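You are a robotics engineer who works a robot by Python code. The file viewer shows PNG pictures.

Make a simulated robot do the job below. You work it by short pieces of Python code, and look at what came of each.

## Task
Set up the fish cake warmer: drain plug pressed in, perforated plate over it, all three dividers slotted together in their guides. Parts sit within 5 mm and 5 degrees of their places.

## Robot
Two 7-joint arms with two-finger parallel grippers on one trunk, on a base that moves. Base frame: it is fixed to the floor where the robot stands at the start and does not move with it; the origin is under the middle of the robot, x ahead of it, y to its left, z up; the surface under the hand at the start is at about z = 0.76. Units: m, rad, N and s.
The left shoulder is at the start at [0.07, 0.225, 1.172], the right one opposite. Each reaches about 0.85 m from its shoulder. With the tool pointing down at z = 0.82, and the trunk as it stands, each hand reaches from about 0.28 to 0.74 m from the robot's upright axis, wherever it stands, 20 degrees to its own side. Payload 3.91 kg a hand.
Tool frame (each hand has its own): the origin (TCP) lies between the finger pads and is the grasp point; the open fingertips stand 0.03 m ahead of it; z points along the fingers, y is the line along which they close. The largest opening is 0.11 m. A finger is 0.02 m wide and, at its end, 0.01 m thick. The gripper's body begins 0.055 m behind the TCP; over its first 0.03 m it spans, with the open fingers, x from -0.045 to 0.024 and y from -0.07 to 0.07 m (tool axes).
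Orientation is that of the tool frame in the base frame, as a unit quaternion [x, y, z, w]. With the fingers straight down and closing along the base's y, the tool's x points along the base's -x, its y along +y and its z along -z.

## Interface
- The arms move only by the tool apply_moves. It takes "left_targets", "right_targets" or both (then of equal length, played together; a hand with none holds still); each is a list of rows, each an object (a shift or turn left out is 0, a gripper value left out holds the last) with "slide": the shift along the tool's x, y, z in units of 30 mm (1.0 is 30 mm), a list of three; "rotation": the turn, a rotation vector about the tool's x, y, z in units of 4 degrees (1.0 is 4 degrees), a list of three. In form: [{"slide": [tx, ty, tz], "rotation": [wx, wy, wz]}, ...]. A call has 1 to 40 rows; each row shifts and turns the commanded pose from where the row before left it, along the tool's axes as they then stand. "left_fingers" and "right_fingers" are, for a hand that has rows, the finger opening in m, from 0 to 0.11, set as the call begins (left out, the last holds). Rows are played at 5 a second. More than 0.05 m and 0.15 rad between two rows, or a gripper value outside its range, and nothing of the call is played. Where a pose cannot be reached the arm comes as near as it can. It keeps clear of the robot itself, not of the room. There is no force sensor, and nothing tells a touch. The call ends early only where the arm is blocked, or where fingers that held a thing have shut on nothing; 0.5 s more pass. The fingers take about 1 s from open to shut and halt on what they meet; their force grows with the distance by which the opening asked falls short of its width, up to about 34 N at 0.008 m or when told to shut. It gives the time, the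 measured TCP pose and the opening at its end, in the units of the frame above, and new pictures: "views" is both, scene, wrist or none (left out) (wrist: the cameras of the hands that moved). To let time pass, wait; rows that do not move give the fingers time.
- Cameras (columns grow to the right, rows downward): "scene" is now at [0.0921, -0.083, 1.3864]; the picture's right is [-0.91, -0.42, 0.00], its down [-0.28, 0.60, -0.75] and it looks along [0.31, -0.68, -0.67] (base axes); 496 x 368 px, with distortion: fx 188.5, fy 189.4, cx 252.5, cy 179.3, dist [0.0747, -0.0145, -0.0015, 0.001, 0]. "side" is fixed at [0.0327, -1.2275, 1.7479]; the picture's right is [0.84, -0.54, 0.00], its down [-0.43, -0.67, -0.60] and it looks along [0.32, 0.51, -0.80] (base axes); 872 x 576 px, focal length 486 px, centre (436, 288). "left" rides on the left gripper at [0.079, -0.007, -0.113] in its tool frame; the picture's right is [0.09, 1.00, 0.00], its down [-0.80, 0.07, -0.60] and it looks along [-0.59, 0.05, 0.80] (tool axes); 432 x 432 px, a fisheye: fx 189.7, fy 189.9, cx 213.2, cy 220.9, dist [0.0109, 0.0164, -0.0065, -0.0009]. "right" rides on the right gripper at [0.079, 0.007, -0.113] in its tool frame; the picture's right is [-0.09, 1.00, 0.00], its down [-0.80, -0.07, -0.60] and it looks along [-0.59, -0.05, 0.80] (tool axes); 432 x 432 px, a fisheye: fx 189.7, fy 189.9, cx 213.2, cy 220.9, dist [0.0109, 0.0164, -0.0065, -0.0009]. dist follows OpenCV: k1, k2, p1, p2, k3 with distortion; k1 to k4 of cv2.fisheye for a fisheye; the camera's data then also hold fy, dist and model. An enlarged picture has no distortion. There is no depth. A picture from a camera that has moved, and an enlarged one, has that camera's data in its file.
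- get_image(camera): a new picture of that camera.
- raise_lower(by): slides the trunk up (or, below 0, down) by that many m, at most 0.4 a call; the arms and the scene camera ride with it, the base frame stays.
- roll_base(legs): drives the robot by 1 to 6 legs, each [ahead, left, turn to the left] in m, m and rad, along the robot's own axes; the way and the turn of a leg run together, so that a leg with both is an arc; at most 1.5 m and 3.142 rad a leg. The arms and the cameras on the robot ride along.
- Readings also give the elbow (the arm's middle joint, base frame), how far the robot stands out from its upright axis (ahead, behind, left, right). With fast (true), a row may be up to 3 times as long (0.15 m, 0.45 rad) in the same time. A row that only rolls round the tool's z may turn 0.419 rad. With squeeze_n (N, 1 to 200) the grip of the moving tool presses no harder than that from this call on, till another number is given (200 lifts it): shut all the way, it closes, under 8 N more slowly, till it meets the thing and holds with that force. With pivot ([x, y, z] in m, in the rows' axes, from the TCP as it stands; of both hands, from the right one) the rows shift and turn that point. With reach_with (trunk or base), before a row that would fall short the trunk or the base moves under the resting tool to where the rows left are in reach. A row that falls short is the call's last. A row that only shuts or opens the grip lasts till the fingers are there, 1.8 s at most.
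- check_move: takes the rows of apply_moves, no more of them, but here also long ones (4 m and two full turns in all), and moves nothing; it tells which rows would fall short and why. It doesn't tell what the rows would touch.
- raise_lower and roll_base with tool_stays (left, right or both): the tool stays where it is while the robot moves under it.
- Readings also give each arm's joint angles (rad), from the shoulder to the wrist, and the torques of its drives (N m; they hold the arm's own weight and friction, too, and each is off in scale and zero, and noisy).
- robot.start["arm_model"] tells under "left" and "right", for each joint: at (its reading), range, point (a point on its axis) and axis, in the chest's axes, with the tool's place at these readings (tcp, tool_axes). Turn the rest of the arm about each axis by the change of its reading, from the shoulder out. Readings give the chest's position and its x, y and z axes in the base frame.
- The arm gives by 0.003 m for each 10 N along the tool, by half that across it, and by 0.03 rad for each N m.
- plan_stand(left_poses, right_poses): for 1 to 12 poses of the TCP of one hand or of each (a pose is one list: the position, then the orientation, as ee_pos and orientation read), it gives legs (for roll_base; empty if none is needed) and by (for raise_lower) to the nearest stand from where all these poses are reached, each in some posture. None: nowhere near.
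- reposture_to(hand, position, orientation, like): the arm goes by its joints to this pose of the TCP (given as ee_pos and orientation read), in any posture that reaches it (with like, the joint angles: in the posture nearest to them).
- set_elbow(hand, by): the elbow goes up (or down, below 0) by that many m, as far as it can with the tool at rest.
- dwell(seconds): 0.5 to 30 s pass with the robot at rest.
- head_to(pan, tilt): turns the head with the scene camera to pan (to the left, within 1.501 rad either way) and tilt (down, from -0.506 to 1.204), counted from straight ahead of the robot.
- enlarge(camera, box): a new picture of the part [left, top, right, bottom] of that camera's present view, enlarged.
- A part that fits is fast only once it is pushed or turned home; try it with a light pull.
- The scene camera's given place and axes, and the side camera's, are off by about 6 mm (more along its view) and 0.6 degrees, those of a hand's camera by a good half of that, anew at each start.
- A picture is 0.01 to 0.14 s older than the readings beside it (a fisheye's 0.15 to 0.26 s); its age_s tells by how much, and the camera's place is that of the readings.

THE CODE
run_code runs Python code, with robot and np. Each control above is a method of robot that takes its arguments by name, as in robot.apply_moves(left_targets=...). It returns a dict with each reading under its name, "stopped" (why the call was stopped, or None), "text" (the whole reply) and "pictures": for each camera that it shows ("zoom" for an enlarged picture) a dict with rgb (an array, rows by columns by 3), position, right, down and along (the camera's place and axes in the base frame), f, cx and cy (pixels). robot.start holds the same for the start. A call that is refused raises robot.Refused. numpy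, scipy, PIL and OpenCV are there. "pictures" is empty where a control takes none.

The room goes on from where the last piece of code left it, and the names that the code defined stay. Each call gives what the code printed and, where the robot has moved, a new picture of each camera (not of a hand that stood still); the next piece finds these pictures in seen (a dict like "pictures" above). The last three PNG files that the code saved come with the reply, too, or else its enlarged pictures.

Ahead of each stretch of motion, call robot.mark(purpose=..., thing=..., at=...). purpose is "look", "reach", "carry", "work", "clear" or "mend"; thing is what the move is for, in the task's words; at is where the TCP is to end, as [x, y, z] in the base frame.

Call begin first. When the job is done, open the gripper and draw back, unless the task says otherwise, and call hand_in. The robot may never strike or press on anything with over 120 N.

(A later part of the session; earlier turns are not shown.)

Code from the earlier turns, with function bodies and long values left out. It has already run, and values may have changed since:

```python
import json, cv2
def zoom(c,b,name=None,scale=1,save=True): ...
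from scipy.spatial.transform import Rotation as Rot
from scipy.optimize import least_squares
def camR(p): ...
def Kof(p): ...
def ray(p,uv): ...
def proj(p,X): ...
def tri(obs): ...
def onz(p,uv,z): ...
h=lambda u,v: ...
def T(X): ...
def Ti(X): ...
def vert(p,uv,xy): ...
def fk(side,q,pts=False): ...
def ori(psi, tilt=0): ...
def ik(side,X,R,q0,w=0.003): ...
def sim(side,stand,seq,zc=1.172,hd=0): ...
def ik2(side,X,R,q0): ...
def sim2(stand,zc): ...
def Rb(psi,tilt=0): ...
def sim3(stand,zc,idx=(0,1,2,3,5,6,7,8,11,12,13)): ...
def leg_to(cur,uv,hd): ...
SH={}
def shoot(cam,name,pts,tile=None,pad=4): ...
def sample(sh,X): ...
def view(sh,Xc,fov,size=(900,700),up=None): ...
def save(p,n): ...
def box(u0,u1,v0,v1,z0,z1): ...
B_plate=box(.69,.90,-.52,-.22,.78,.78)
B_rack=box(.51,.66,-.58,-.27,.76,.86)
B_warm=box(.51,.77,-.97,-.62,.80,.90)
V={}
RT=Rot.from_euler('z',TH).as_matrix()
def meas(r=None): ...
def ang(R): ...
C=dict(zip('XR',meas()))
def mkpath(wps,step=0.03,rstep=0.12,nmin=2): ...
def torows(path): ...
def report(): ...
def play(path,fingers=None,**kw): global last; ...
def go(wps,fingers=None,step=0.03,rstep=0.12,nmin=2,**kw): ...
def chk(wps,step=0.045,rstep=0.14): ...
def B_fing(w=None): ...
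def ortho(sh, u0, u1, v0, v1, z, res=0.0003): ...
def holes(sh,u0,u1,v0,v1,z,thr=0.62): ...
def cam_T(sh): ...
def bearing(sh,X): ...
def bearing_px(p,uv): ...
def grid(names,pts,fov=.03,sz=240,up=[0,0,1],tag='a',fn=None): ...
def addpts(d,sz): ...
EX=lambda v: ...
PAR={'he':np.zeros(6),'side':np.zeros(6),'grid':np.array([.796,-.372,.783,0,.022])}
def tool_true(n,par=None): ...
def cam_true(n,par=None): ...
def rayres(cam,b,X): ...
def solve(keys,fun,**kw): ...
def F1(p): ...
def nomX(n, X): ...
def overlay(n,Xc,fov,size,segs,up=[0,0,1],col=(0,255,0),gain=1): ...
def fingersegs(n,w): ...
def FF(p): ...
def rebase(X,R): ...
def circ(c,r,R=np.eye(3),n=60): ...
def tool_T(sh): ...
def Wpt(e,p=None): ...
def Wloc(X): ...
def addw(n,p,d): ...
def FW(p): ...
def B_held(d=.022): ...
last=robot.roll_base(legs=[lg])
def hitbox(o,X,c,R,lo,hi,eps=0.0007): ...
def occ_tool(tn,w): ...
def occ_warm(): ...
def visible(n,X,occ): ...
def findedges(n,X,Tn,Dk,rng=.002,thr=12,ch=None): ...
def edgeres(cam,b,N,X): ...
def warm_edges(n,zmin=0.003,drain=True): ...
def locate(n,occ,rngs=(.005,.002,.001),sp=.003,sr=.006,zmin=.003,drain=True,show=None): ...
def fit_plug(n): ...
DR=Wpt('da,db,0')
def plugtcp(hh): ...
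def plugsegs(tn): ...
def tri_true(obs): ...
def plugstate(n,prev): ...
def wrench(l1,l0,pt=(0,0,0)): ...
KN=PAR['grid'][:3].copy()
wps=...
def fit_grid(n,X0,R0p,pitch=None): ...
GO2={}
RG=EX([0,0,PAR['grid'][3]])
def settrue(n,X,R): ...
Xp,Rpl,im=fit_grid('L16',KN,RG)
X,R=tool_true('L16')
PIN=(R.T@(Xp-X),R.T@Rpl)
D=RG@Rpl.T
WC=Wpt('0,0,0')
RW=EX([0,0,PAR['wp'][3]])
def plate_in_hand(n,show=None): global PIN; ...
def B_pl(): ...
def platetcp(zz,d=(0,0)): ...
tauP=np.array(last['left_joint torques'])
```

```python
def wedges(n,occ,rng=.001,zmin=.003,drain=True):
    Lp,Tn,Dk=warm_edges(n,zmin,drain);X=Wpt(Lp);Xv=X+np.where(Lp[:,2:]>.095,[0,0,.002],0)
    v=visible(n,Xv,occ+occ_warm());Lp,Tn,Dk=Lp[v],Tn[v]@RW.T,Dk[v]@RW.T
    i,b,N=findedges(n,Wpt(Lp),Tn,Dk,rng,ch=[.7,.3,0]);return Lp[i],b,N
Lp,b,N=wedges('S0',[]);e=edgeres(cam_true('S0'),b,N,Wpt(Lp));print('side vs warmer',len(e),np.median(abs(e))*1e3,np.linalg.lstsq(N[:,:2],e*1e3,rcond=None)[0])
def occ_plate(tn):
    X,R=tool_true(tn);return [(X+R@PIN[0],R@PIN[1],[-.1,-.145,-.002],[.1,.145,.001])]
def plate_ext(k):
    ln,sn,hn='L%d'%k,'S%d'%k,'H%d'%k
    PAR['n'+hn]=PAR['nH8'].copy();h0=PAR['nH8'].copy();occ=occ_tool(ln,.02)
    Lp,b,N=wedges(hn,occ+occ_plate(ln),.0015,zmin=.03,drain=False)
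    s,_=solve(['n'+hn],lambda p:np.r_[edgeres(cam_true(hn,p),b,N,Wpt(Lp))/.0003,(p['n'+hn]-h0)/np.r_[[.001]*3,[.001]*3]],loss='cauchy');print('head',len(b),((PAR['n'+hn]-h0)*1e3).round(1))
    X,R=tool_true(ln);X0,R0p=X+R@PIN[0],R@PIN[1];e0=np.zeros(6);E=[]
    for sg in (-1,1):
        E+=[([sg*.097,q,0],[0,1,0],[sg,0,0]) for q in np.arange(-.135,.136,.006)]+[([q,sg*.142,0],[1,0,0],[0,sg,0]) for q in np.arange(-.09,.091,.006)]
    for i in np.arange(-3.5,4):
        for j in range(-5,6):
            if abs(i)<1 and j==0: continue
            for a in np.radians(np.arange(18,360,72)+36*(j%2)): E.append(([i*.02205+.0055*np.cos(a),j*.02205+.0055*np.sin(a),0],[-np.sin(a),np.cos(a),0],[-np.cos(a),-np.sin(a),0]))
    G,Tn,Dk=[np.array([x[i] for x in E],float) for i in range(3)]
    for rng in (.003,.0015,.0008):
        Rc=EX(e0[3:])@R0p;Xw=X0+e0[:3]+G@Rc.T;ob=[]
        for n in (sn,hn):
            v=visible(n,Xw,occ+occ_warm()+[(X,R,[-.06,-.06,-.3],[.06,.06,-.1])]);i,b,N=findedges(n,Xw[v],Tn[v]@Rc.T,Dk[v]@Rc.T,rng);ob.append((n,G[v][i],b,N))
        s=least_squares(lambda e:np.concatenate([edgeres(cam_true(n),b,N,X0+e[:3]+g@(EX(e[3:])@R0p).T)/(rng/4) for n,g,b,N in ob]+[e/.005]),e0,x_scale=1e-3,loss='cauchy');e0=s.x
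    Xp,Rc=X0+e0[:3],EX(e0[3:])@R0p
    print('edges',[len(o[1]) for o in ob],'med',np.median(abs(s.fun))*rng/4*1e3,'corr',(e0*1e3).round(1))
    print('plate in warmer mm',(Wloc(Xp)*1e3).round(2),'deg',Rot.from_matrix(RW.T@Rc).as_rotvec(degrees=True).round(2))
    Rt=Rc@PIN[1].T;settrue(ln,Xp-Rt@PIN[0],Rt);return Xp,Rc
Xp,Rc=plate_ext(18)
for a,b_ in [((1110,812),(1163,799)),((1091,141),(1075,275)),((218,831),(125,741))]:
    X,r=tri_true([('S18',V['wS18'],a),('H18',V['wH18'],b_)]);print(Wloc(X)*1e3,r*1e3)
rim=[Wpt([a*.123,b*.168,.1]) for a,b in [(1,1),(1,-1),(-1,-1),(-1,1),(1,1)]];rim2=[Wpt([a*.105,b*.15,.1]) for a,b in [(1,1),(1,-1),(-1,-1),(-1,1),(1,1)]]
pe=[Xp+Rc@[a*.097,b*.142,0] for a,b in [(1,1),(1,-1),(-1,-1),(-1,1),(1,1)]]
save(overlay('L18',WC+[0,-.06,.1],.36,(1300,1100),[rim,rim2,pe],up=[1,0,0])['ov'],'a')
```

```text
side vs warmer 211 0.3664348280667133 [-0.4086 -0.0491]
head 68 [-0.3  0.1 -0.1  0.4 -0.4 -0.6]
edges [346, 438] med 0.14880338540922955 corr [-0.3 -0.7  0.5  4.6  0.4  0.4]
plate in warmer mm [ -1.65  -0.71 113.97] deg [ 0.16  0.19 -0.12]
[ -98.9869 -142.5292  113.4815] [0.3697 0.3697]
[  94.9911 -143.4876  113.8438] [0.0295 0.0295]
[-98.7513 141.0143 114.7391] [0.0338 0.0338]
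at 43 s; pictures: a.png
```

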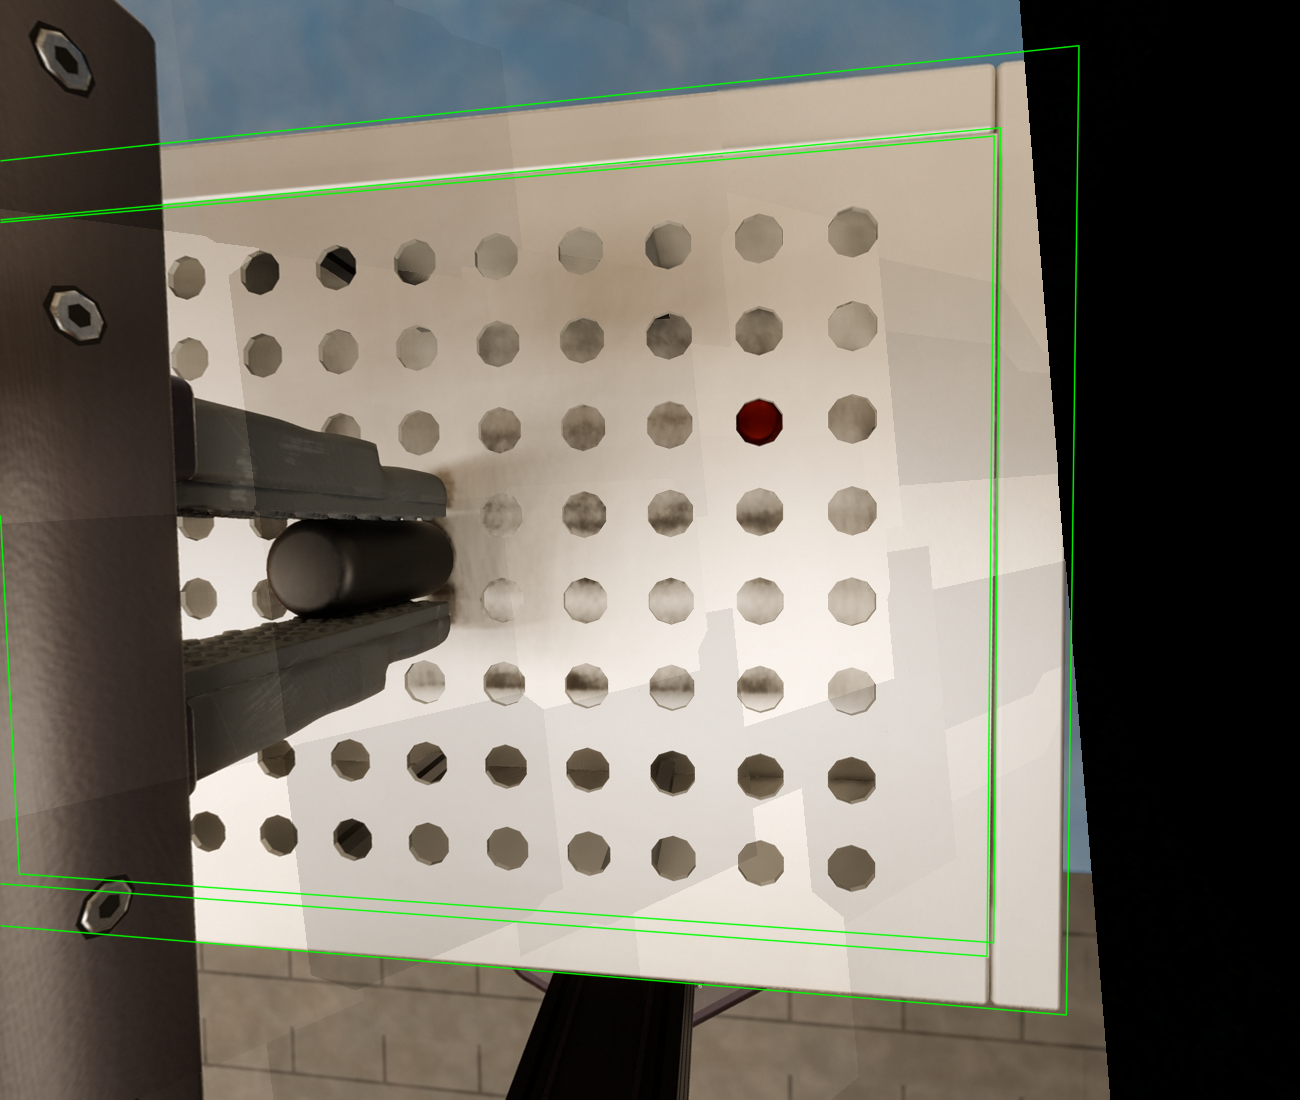

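```python
SIDE0=PAR['side'].copy()
for rng in (.0012,.0008):
    Lp,b,N=wedges('S0',[],rng)
    s,_=solve(['side'],lambda p:np.r_[edgeres(cam_true('S0',p),b,N,Wpt(Lp))/.0002,(p['side']-SIDE0)/np.r_[[.002]*3,[.001]*3]],loss='cauchy');print((PAR['side']-SIDE0)*1e3,np.median(abs(s.fun))*.2)
SIDEW=PAR['side'].copy()
Xp,Rc=plate_ext(18)
rebase(*tool_true('L18'))
go([platetcp(.108),platetcp(.093)],step=.008)
def plshots(k):
    shoot('left','L%d'%k,[B_warm],tile=(100,100));shoot('side','S%d'%k,[B_warm]);shoot('scene','H%d'%k,[box(.51,.77,-.97,-.62,.76,.92)])
plshots(19);Xp,Rc=plate_ext(19);wrench(last,tauP,PIN[0])
save(view(SH['S19'],nomX('S19',WC+[0,0,.1]),.40,(1300,1000),up=[1,0,0]),'a')
```

```text
[ 0.728   1.5838 -1.4686 -0.8669  0.9298 -0.4815] 0.04171491651382031
[ 0.7873  1.5746 -1.4583 -0.8601  0.9961 -0.47  ] 0.041873118182596175
head 68 [-0.3  0.1 -0.1  0.4 -0.4 -0.6]
edges [346, 438] med 0.12542722170144055 corr [-0.1  0.1  0.2 -2.1  0.4 -0.7]
plate in warmer mm [ -1.78  -0.59 114.14] deg [ 0.04  0.21 -0.17]
t 44.0 stop None | X [ 0.6415 -0.7991  0.9415] ang [90.98 -0.29 -0.19] w 0.0196 | err mm [ 2.6 -2.4 -0.1] deg [-0.14  0.08 -0.  ]
   q [2.009, -0.056, -1.988, 1.482, -1.169, 0.466, -1.637] tau [18.34, 3.55, 7.78, -4.39, 0.21, -0.06, -0.02] chest z 1.1713
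head 74 [-0.5  0.1 -0.   0.4 -0.5 -0.5]
edges [349, 438] med 0.10886986780537745 corr [ 0.7 -0.4  0.9  2.7 -0.1 -0.6]
plate in warmer mm [ 1.61 -1.9  93.86] deg [ 0.04  0.15 -0.16]
wrench on tool [-0.25 -0.08  2.98  0.22  0.2   0.09] | force only [-1.   0.7  3.3] chi2 [1.7]
at 44 s; pictures: scene, left, side, a.png
```

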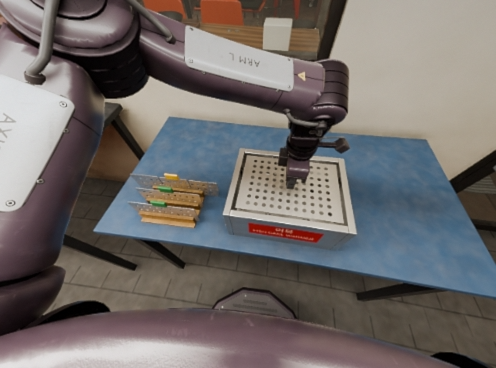

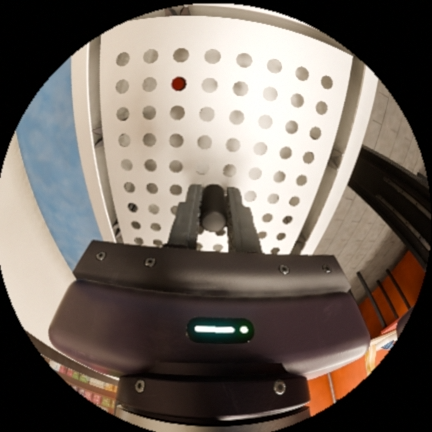

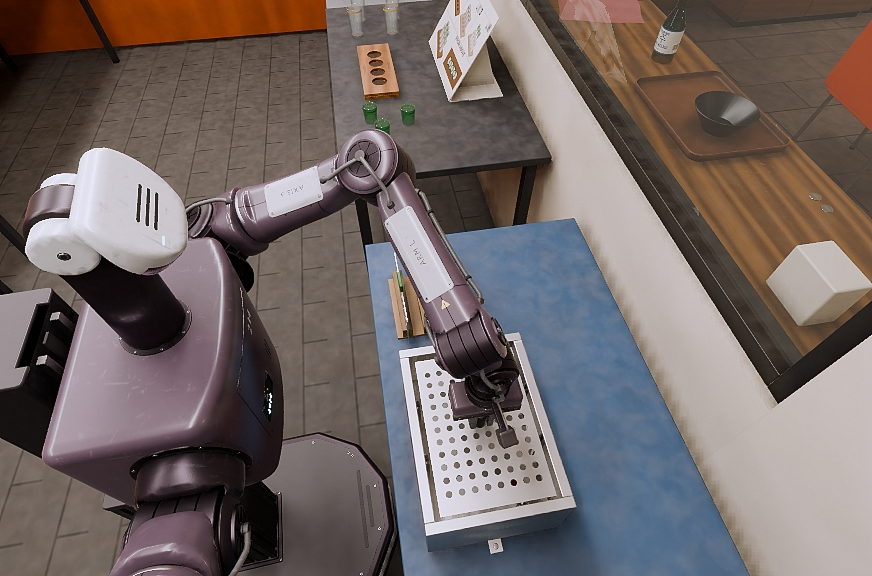

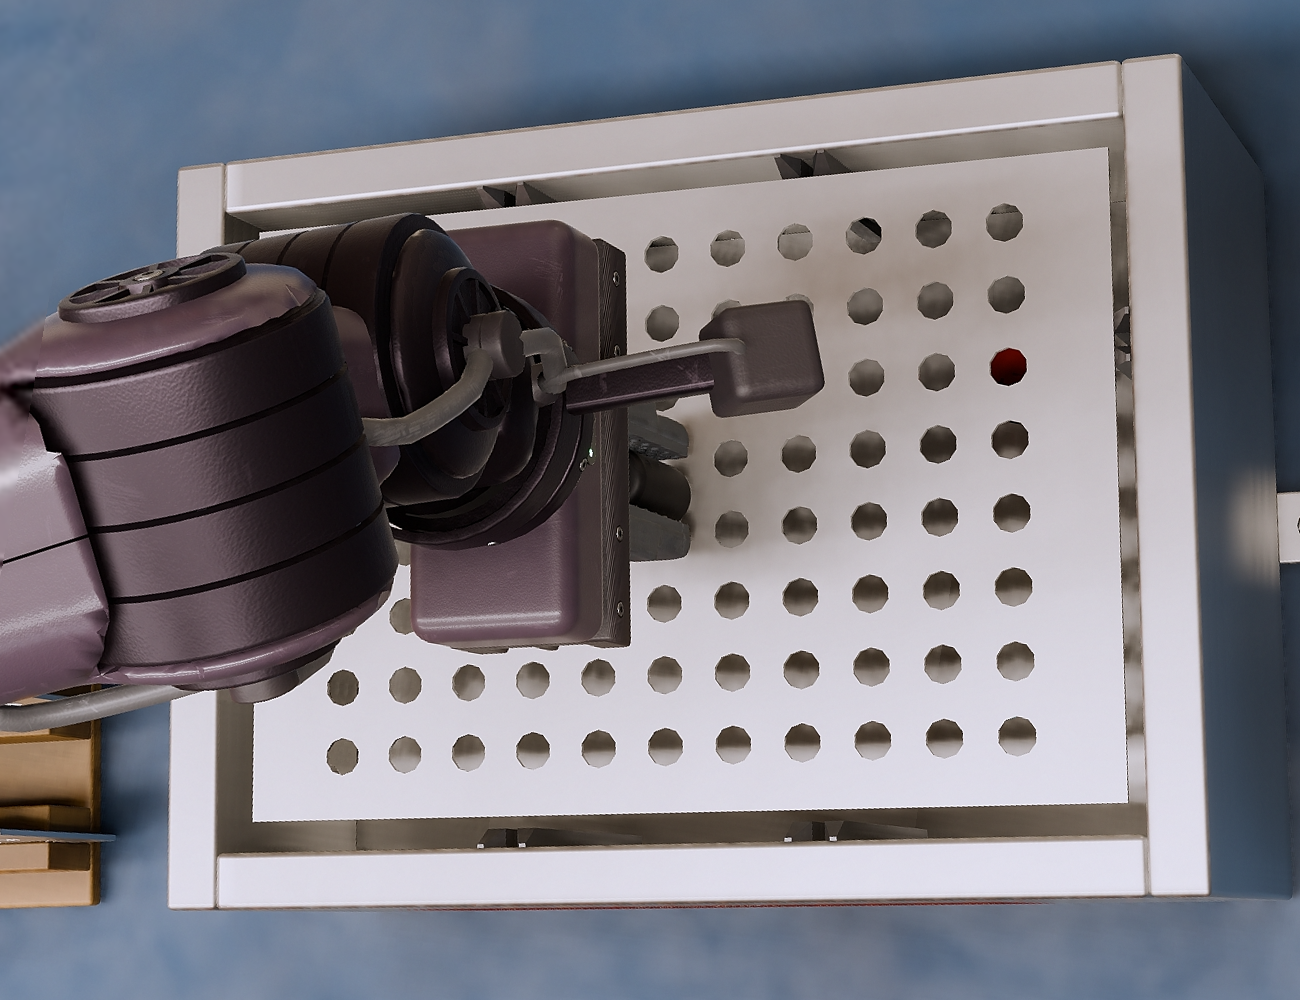

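```python
def nudge(n,g=0.7):
    X,R=tool_true(n);rebase(C['X']+g*(X-C['X']),EX(g*Rot.from_matrix(R@C['R'].T).as_rotvec())@C['R'])
nudge('L19',.8)
p1=[(lambda w:(w[0],w[2],91))(platetcp(z)) for z in (.091,.086,.078,.066,.054,.042,.033,.028,.025,.024)]
play(p1)
plshots(20);Xp,Rc=plate_ext(20);wrench(last,tauP,PIN[0])
save(view(SH['S20'],nomX('S20',WC+[0,0,.1]),.40,(1300,1000),up=[1,0,0]),'a')
```

```text
t 46.1 stop None | X [ 0.6378 -0.7968  0.8737] ang [91.24 -0.35 -0.1 ] w 0.0197 | err mm [-1.1 -0.1  1.1] deg [-0.08  0.18  0.25]
   q [1.88, -0.082, -2.061, 1.463, -1.093, 0.354, -1.614] tau [16.69, 2.64, 7.06, -1.89, 0.43, -0.44, 0.16] chest z 1.1714
head 104 [-0.1  0.   0.   0.3 -0.2 -0.6]
edges [295, 321] med 0.10895733741367485 corr [-1.  -1.6  0.3 -1.9 -1.   0.2]
plate in warmer mm [-1.68 -0.5  26.02] deg [-0.07  0.14  0.28]
wrench on tool [ 9.36 -4.69  6.56  1.92  2.84 -0.05] | force only [-0.8  1.5 10.1] chi2 [63.8]
at 46 s; pictures: scene, left, side, a.png
```

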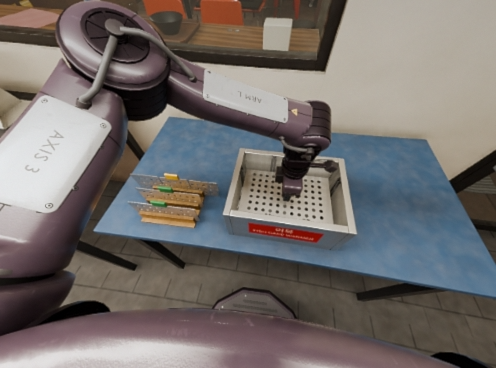

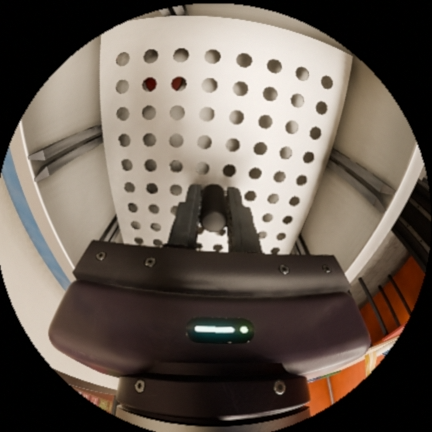

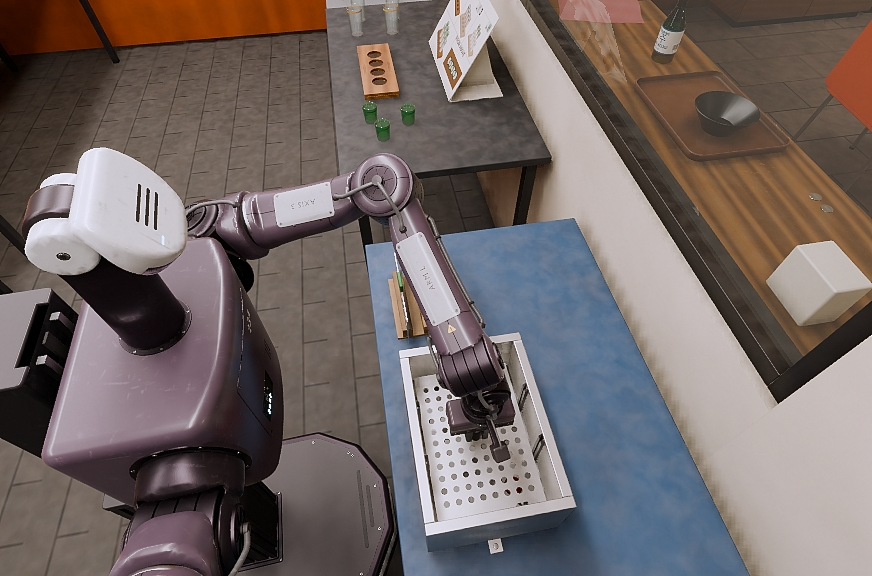

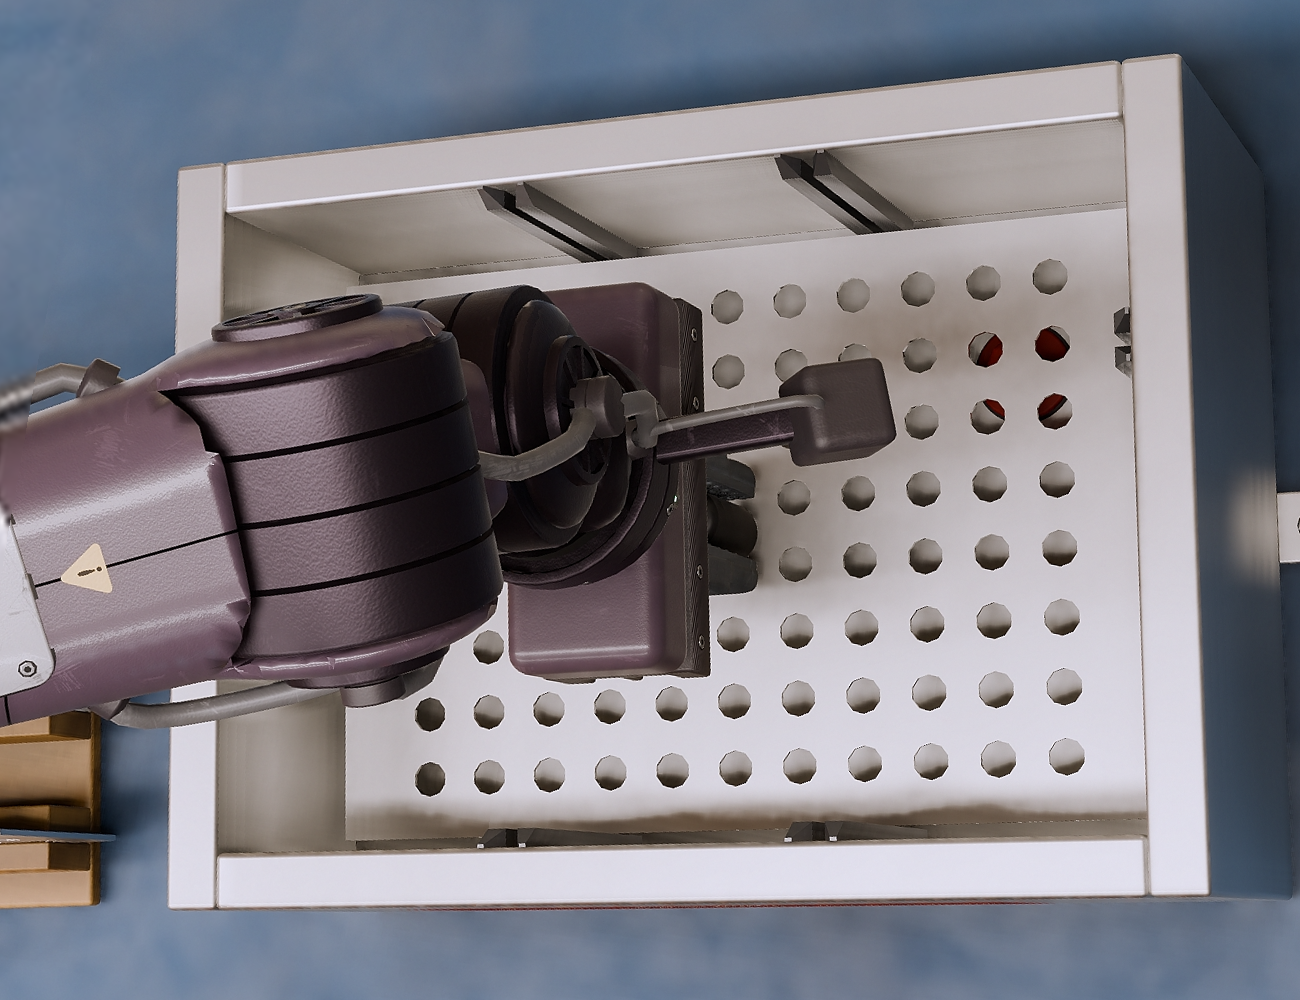

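```python
DV={}
for d in '123':
    a,b=PAR['d%sa'%d],PAR['d%sb'%d];ey=(a-b);Lh=np.linalg.norm(ey)/2;ey[2]=0;ey/=np.linalg.norm(ey)
    DV[d]=dict(X=(a+b)/2,R=np.array([np.cross(ey,[0,0,1]),ey,[0,0,1]]).T,L=Lh+.003);print(d,DV[d]['X'],np.degrees(np.arctan2(-ey[0],ey[1])),Lh*2)
def face(n,X,R,off=-.00125,y0=.16,z1=.035,z0=-.1,res=.00022):
    yy=np.arange(y0,-y0,-res);zz=np.arange(z1,z0,-res);Zg,Yg=np.meshgrid(zz,yy,indexing='ij')
    G=X+np.stack([0*Zg+off,Yg,Zg],-1)@R.T;im=sample(SH[n],nomX(n,G)@RT.T).copy()
    for y in range(-150,151,10):
        c=int(round((y0-y/1e3)/res));cv2.line(im,(c,0),(c,8),(255,255,0),1)
        if y%50==0: cv2.putText(im,str(y),(c+2,20),0,.4,(255,255,0),1)
    for z in range(-90,31,10):
        r=int(round((z1-z/1e3)/res));cv2.line(im,(0,r),(14,r),(255,255,0),1);cv2.putText(im,str(z),(16,r+4),0,.4,(255,255,0),1)
    return im
save(np.vstack([face('H0',DV[d]['X'],DV[d]['R']) for d in '31']),'a')
save(np.vstack([face('H0',DV['2']['X'],DV['2']['R']),face('L15',DV['3']['X'],DV['3']['R'],.00125)]),'b')
def boxsegs(X,R,lo,hi):
    P8=lambda i,j,k:X+R@[(lo,hi)[i][0],(lo,hi)[j][1],(lo,hi)[k][2]]
    return [[P8(0,0,k),P8(1,0,k),P8(1,1,k),P8(0,1,k),P8(0,0,k)] for k in (0,1)]+[[P8(i,j,0),P8(i,j,1)] for i in (0,1) for j in (0,1)]
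PAR['side']=SIDE0
ims=[overlay(n,DV[d]['X']+[0,0,.01],.07,(460,400),boxsegs(DV[d]['X'],DV[d]['R'],[-.004,-.022,-.004],[.004,.022,.022]))['ov'] for d in '31' for n in ('S0','H0','L1')]
PAR['side']=SIDEW
save(np.vstack([np.hstack(ims[i:i+3]) for i in (0,3)]),'c')
```

```text
1 [ 0.5399 -0.4224  0.8529] 1.400956936891365 0.20057010201400974
2 [ 0.59   -0.4213  0.8529] 1.4188437440357011 0.20039467923897875
3 [ 0.64   -0.42    0.8528] 1.4615756922975869 0.29043213734565965
at 46 s; pictures: a.png, b.png, c.png
```

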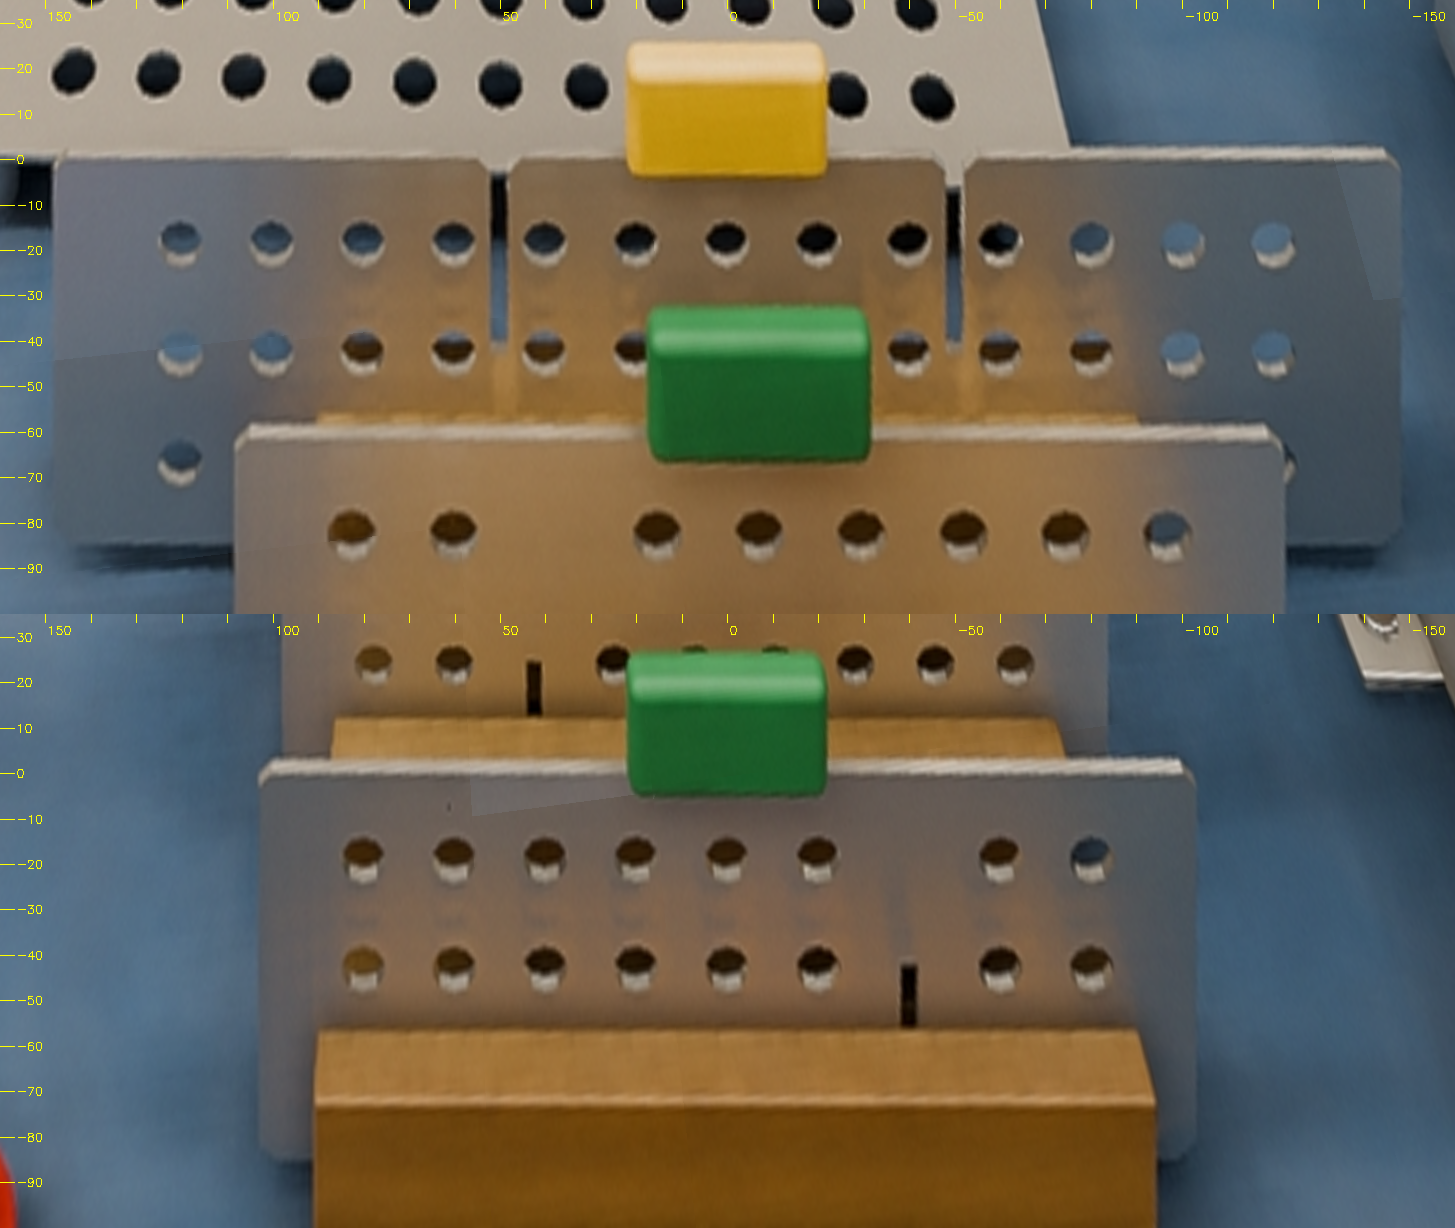

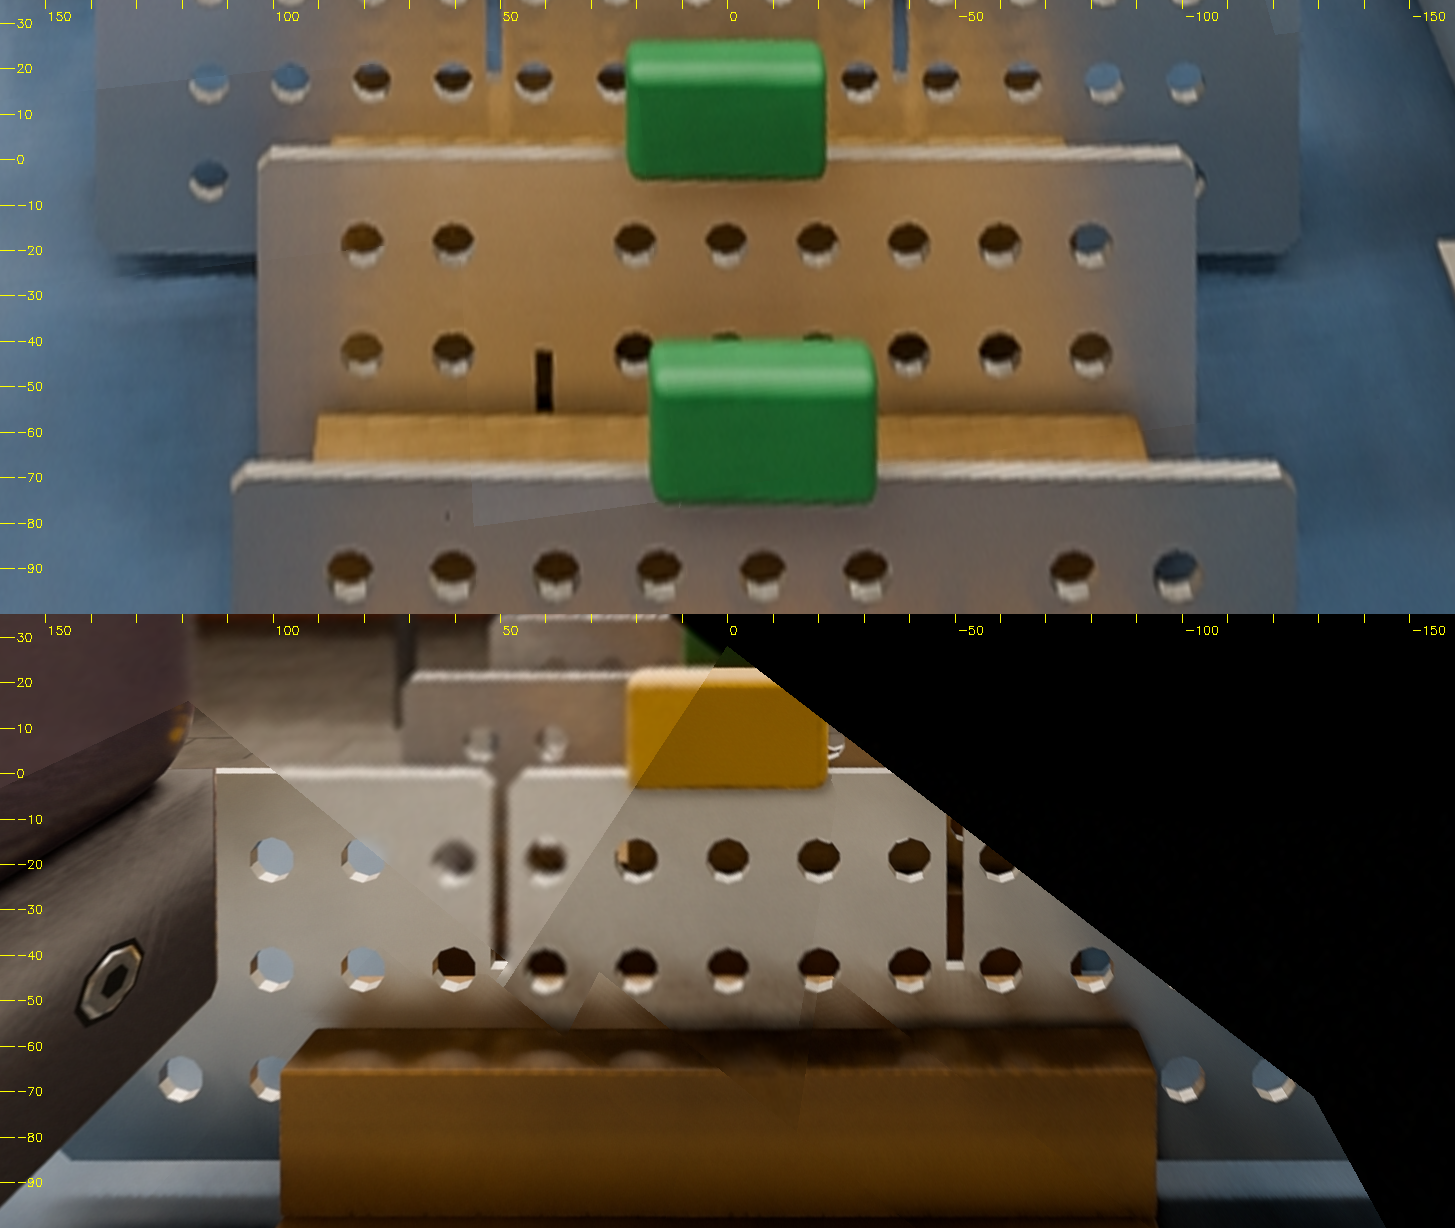

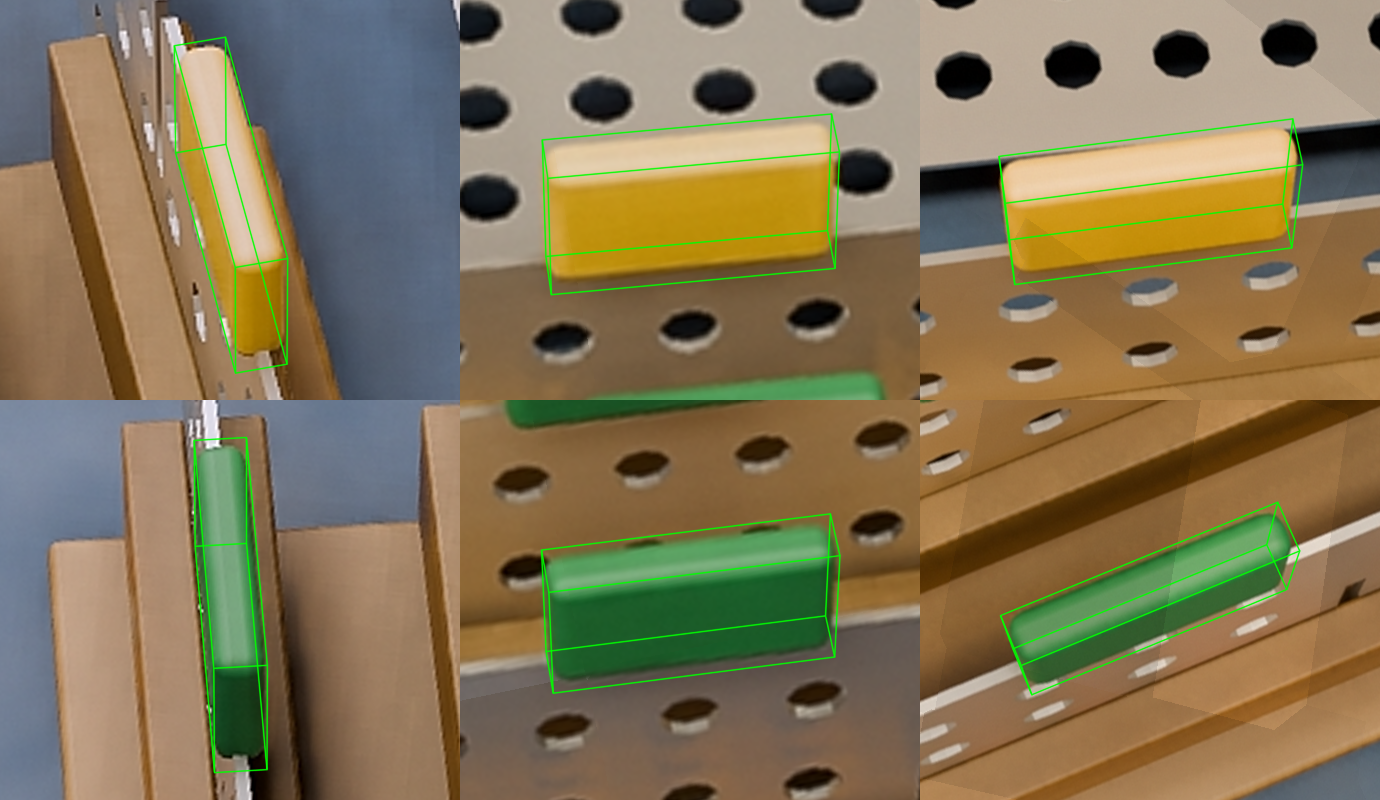

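```python
TK=.00125
def div_edges(kind,o):
    """edges in the divider's frame (origin: middle of top edge, y along it); o: camera in that frame"""
    L=.148 if kind=='3' else .103;s=np.sign(o[0]);E=[];sl={'3':[-.05,.05],'1':[-.04],'2':[.04]}[kind]
    for y in np.arange(-L+.005,L-.004,.004):
        if abs(y)>.025 and not(kind=='3' and abs(abs(y)-.05)<.007):
            E+=[([sg*TK,y,0],[0,1,0],[sg,0,0],0) for sg in (-1,1)]
        if kind=='3' or abs(y-sl[0])>.007: E.append(([s*TK,y,-.085],[0,1,0],[0,0,0],1))
    for sg in (-1,1):
        x=-s*TK if sg*o[1]>L else s*TK
        E+=[([x,sg*L,z],[0,0,1],[0,0,0],2) for z in np.arange(-.08,-.004,.003)]
        E+=[([q,sg*(L-.003),0],[1,0,0],[0,sg,0],3) for q in (-.0004,0,.0004)]
    for y in np.arange(-6,7)*.02:
        if abs(y)>L-.02 or (kind!='3' and abs(y-sl[0])<.005): continue
        for z in (-.019,-.043,-.067):
            d=o-[0,y,z]
            if abs(d[0])/np.linalg.norm(d)<.13: continue
            for a in np.radians(np.arange(22.5,360,45)): E.append(([s*TK,y+.0046*np.cos(a),z+.0046*np.sin(a)],[0,-np.sin(a),np.cos(a)],[0,0,0],4))
    return [np.array([e[i] for e in E],float) for i in range(4)]
def occ_div(kind,X,R):
    L=.148 if kind=='3' else .103
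    return [(X,R,[-TK,-L-.001,-.085],[TK,L+.001,.001]),(X,R,[-.0045,-.023,-.003],[.0045,.023,.023])]
def div_outline(kind,X,R):
    L=.148 if kind=='3' else .103;c=.003;w=.00185
    top=[(L-c,0)]+([q for y in (.05,-.05) for q in [(y+w+c,0),(y+w,-c),(y+w,-.043),(y-w,-.043),(y-w,-c),(y-w-c,0)]] if kind=='3' else [])+[(-L+c,0),(-L,-c),(-L,-.085+c),(-L+c,-.085)]
    if kind!='3':
        y={'1':-.04,'2':.04}[kind];top+=[(y-w-c,-.085),(y-w,-.085+c),(y-w,-.042),(y+w,-.042),(y+w,-.085+c),(y+w+c,-.085)]
    top+=[(L-c,-.085),(L,-.085+c),(L,-c),(L-c,0)]
    return [[X+R@[sg*TK,y,z] for y,z in top] for sg in (-1,1)]
OCC_RACK=[(DV[d]['X'],DV[d]['R'],[-.014,-.091,-.095],[.014,.091,-.055]) for d in '123']
def div_obs(n,kind,X,R,occ,rng,thr=10):
    G,Tn,Dk,ty=div_edges(kind,R.T@(cam_true(n)[0]-X));Xw=X+G@R.T
    v=visible(n,Xw,occ+occ_div(kind,X,R)[1:])
    if v.sum()==0: return G[:0],G[:0],G[:0],ty[:0]
    i,b,N=findedges(n,Xw[v],Tn[v]@R.T,Dk[v]@R.T,rng,thr);return G[v][i],b,N,ty[v][i]
def locate_rack(n,kinds,w):
    PAR['n'+n]=np.zeros(6)
    for rng in (.004,.002,.001,.0007):
        ob=[]
        for k in kinds:
            occ=occ_tool(n,w)+OCC_RACK+[b for j in kinds if j!=k for b in occ_div(j,DV[j]['X'],DV[j]['R'])]
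            g,b,N,ty=div_obs(n,k,DV[k]['X'],DV[k]['R'],occ,rng);ob.append((DV[k]['X']+g@DV[k]['R'].T,b,N))
        X,b,N=[np.vstack([o[i] for o in ob]) for i in range(3)]
        s,sd=solve(['n'+n],lambda p:np.r_[edgeres(cam_true(n,p),b,N,X)/(rng/4),p['n'+n]/np.r_[[.003]*3,[.004]*3]],loss='cauchy')
    print(n,'edges',len(b),'med',(np.median(abs(s.fun))*rng/4*1e3).round(2),'corr',(PAR['n'+n]*1e3).round(1),'sd',(sd['n'+n]*1e3).round(2))
robot.mark(purpose='clear',thing='perforated plate',at=Ti(C['X']+[0,.03,.1]).tolist())
go([(C['X'],C['psi'],C['R'])],fingers=0.036,nmin=1)
G3=DV['3']['X']+[0,0,.026]
robot.mark(purpose='reach',thing='long divider',at=Ti(G3).tolist())
go([(C['X']+[0,0,.05],91,0),([.639,-.73,.972],91,0),([.64,-.58,.98],91.4,0),(G3+[0,-.012,.065],91.45,0),(G3+[0,0,.014],91.45,0)],step=.04)
shoot('left','L21',[B_rack],tile=(72,72));shoot('side','S21',[B_warm]);shoot('scene','H21',[B_warm])
locate_rack('L21','123',.036)
X,R=tool_true('L21');print('tab top edge in tool',R.T@(DV['3']['X']-X),Rot.from_matrix(ori(90)@R.T@DV['3']['R']).as_rotvec(degrees=True),'true-cmd',(X-C['X'])*1e3)
save(overlay('L21',[.61,-.48,.82],.3,(1200,1000),[s for k in '123' for s in div_outline(k,DV[k]['X'],DV[k]['R'])],up=[1,0,0])['ov'],'a')
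```

```text
t 47.7 stop None | X [ 0.6393 -0.7963  0.8723] ang [91.24 -0.5  -0.48] w 0.0364 | err mm [ 0.3  0.4 -0.3] deg [ 0.09 -0.2   0.25]
   q [1.878, -0.08, -2.065, 1.468, -1.089, 0.344, -1.613] tau [17.03, 2.81, 6.78, -3.06, 0.17, 0.17, 0.04] chest z 1.1709
t 50.9 stop None | X [ 0.637  -0.4172  0.8921] ang [91.14 -0.03 -0.16] w 0.0364 | err mm [-3.   2.9 -0.7] deg [ 0.03 -0.16 -0.31]
   q [2.075, 0.942, -2.304, 1.794, -1.199, 0.211, -2.386] tau [14.47, -3.39, 7.46, -2.04, 0.04, 0.05, -0.03] chest z 1.1716
L21 edges 436 med 0.13 corr [ 0.8  1.5  0.1  0.  -0.8 -0.8] sd [0.07 0.09 0.1  0.83 0.86 0.37]
tab top edge in tool [ 0.0048 -0.0025  0.0377] [0.1438 0.1855 0.2471] true-cmd [-2.7109  4.8065 -2.2841]
at 51 s; pictures: scene, left, side, a.png
```

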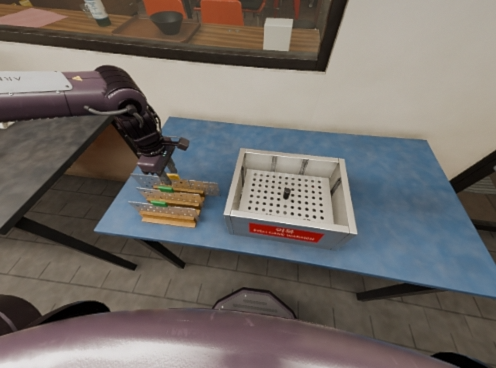

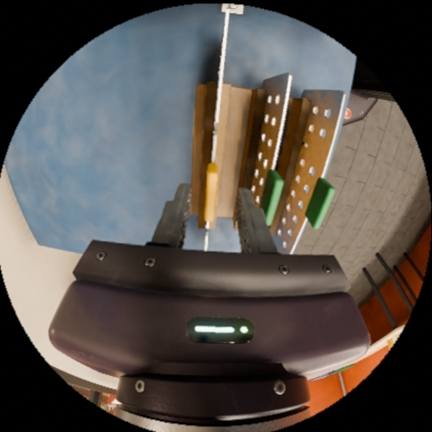

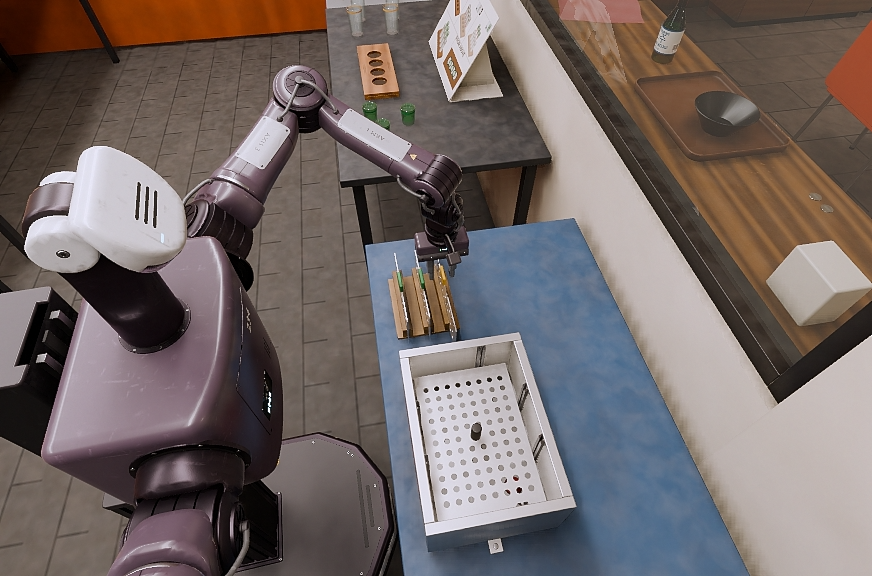

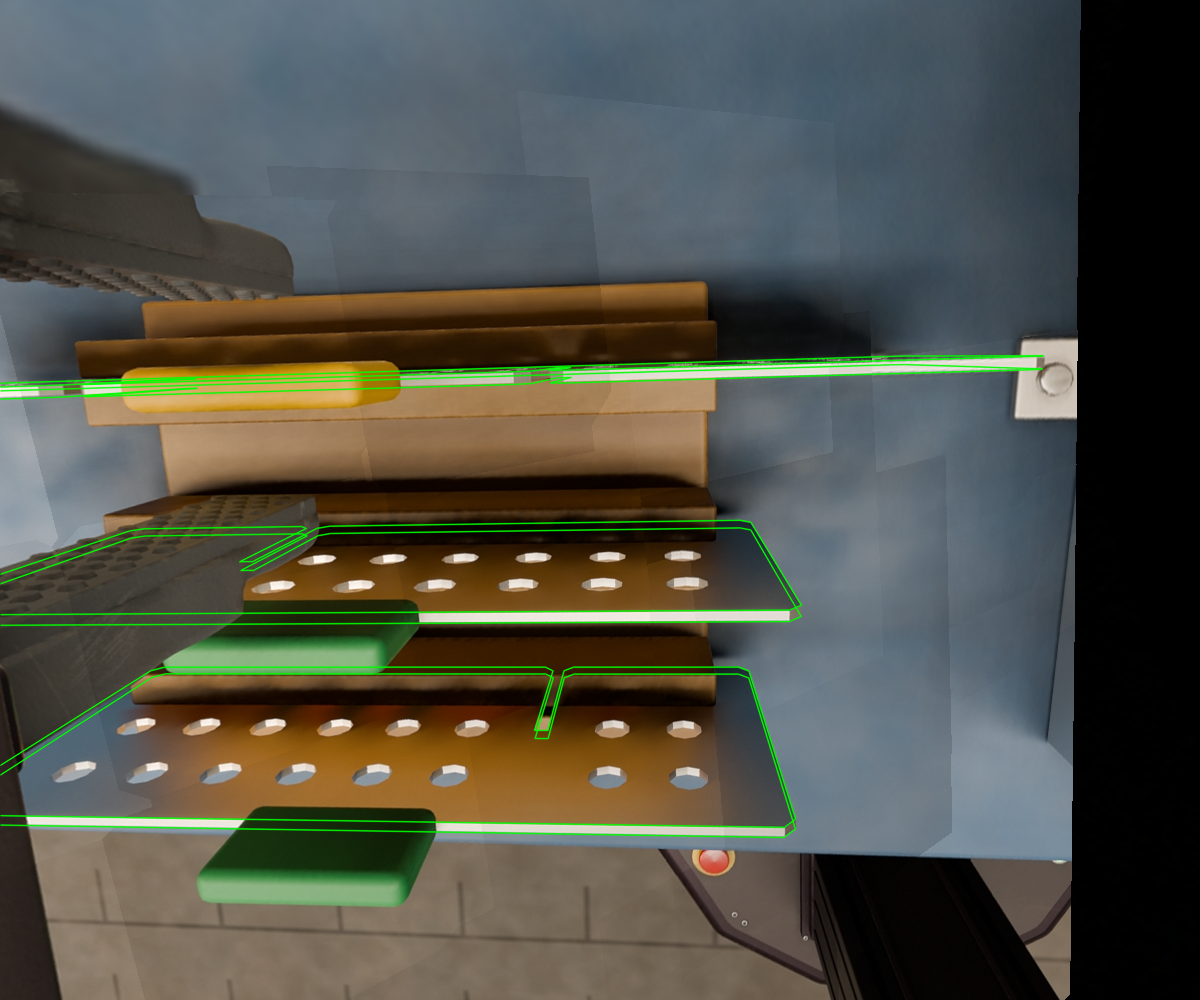

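```python
nudge('L21',.75)
go([(G3,91.45,0)],nmin=2)
def rackstate(n,k,kinds,w):
    shoot('left',n,[B_rack],tile=(72,72));locate_rack(n,kinds,w)
    X,R=tool_true(n);print('top edge in tool',R.T@(DV[k]['X']-X),Rot.from_matrix(ori(90 if C['psi']<180 else 270)@R.T@DV[k]['R']).as_rotvec(degrees=True),'true-cmd',(X-C['X'])*1e3)
rackstate('L22','3','123',.036)
```

```text
t 51.9 stop None | X [ 0.6386 -0.4211  0.8777] ang [91.65  0.22 -0.12] w 0.0364 | err mm [-1.4 -1.1 -1.1] deg [-0.22 -0.13  0.2 ]
   q [1.998, 0.941, -2.248, 1.773, -1.203, 0.176, -2.381] tau [15.53, -2.74, 7.45, -1.37, 0.04, 0.02, 0.06] chest z 1.1721
L22 edges 396 med 0.12 corr [-0.3  1.1 -1.3  1.   0.  -0.6] sd [0.06 0.08 0.11 0.89 0.79 0.43]
top edge in tool [-0.     -0.0003  0.024 ] [ 0.0141  0.1513 -0.2705] true-cmd [-0.3468 -0.0204 -2.0146]
at 52 s; pictures: scene, left, side, 1255_zoom.png, 1256_zoom.png, 1257_zoom.png
```

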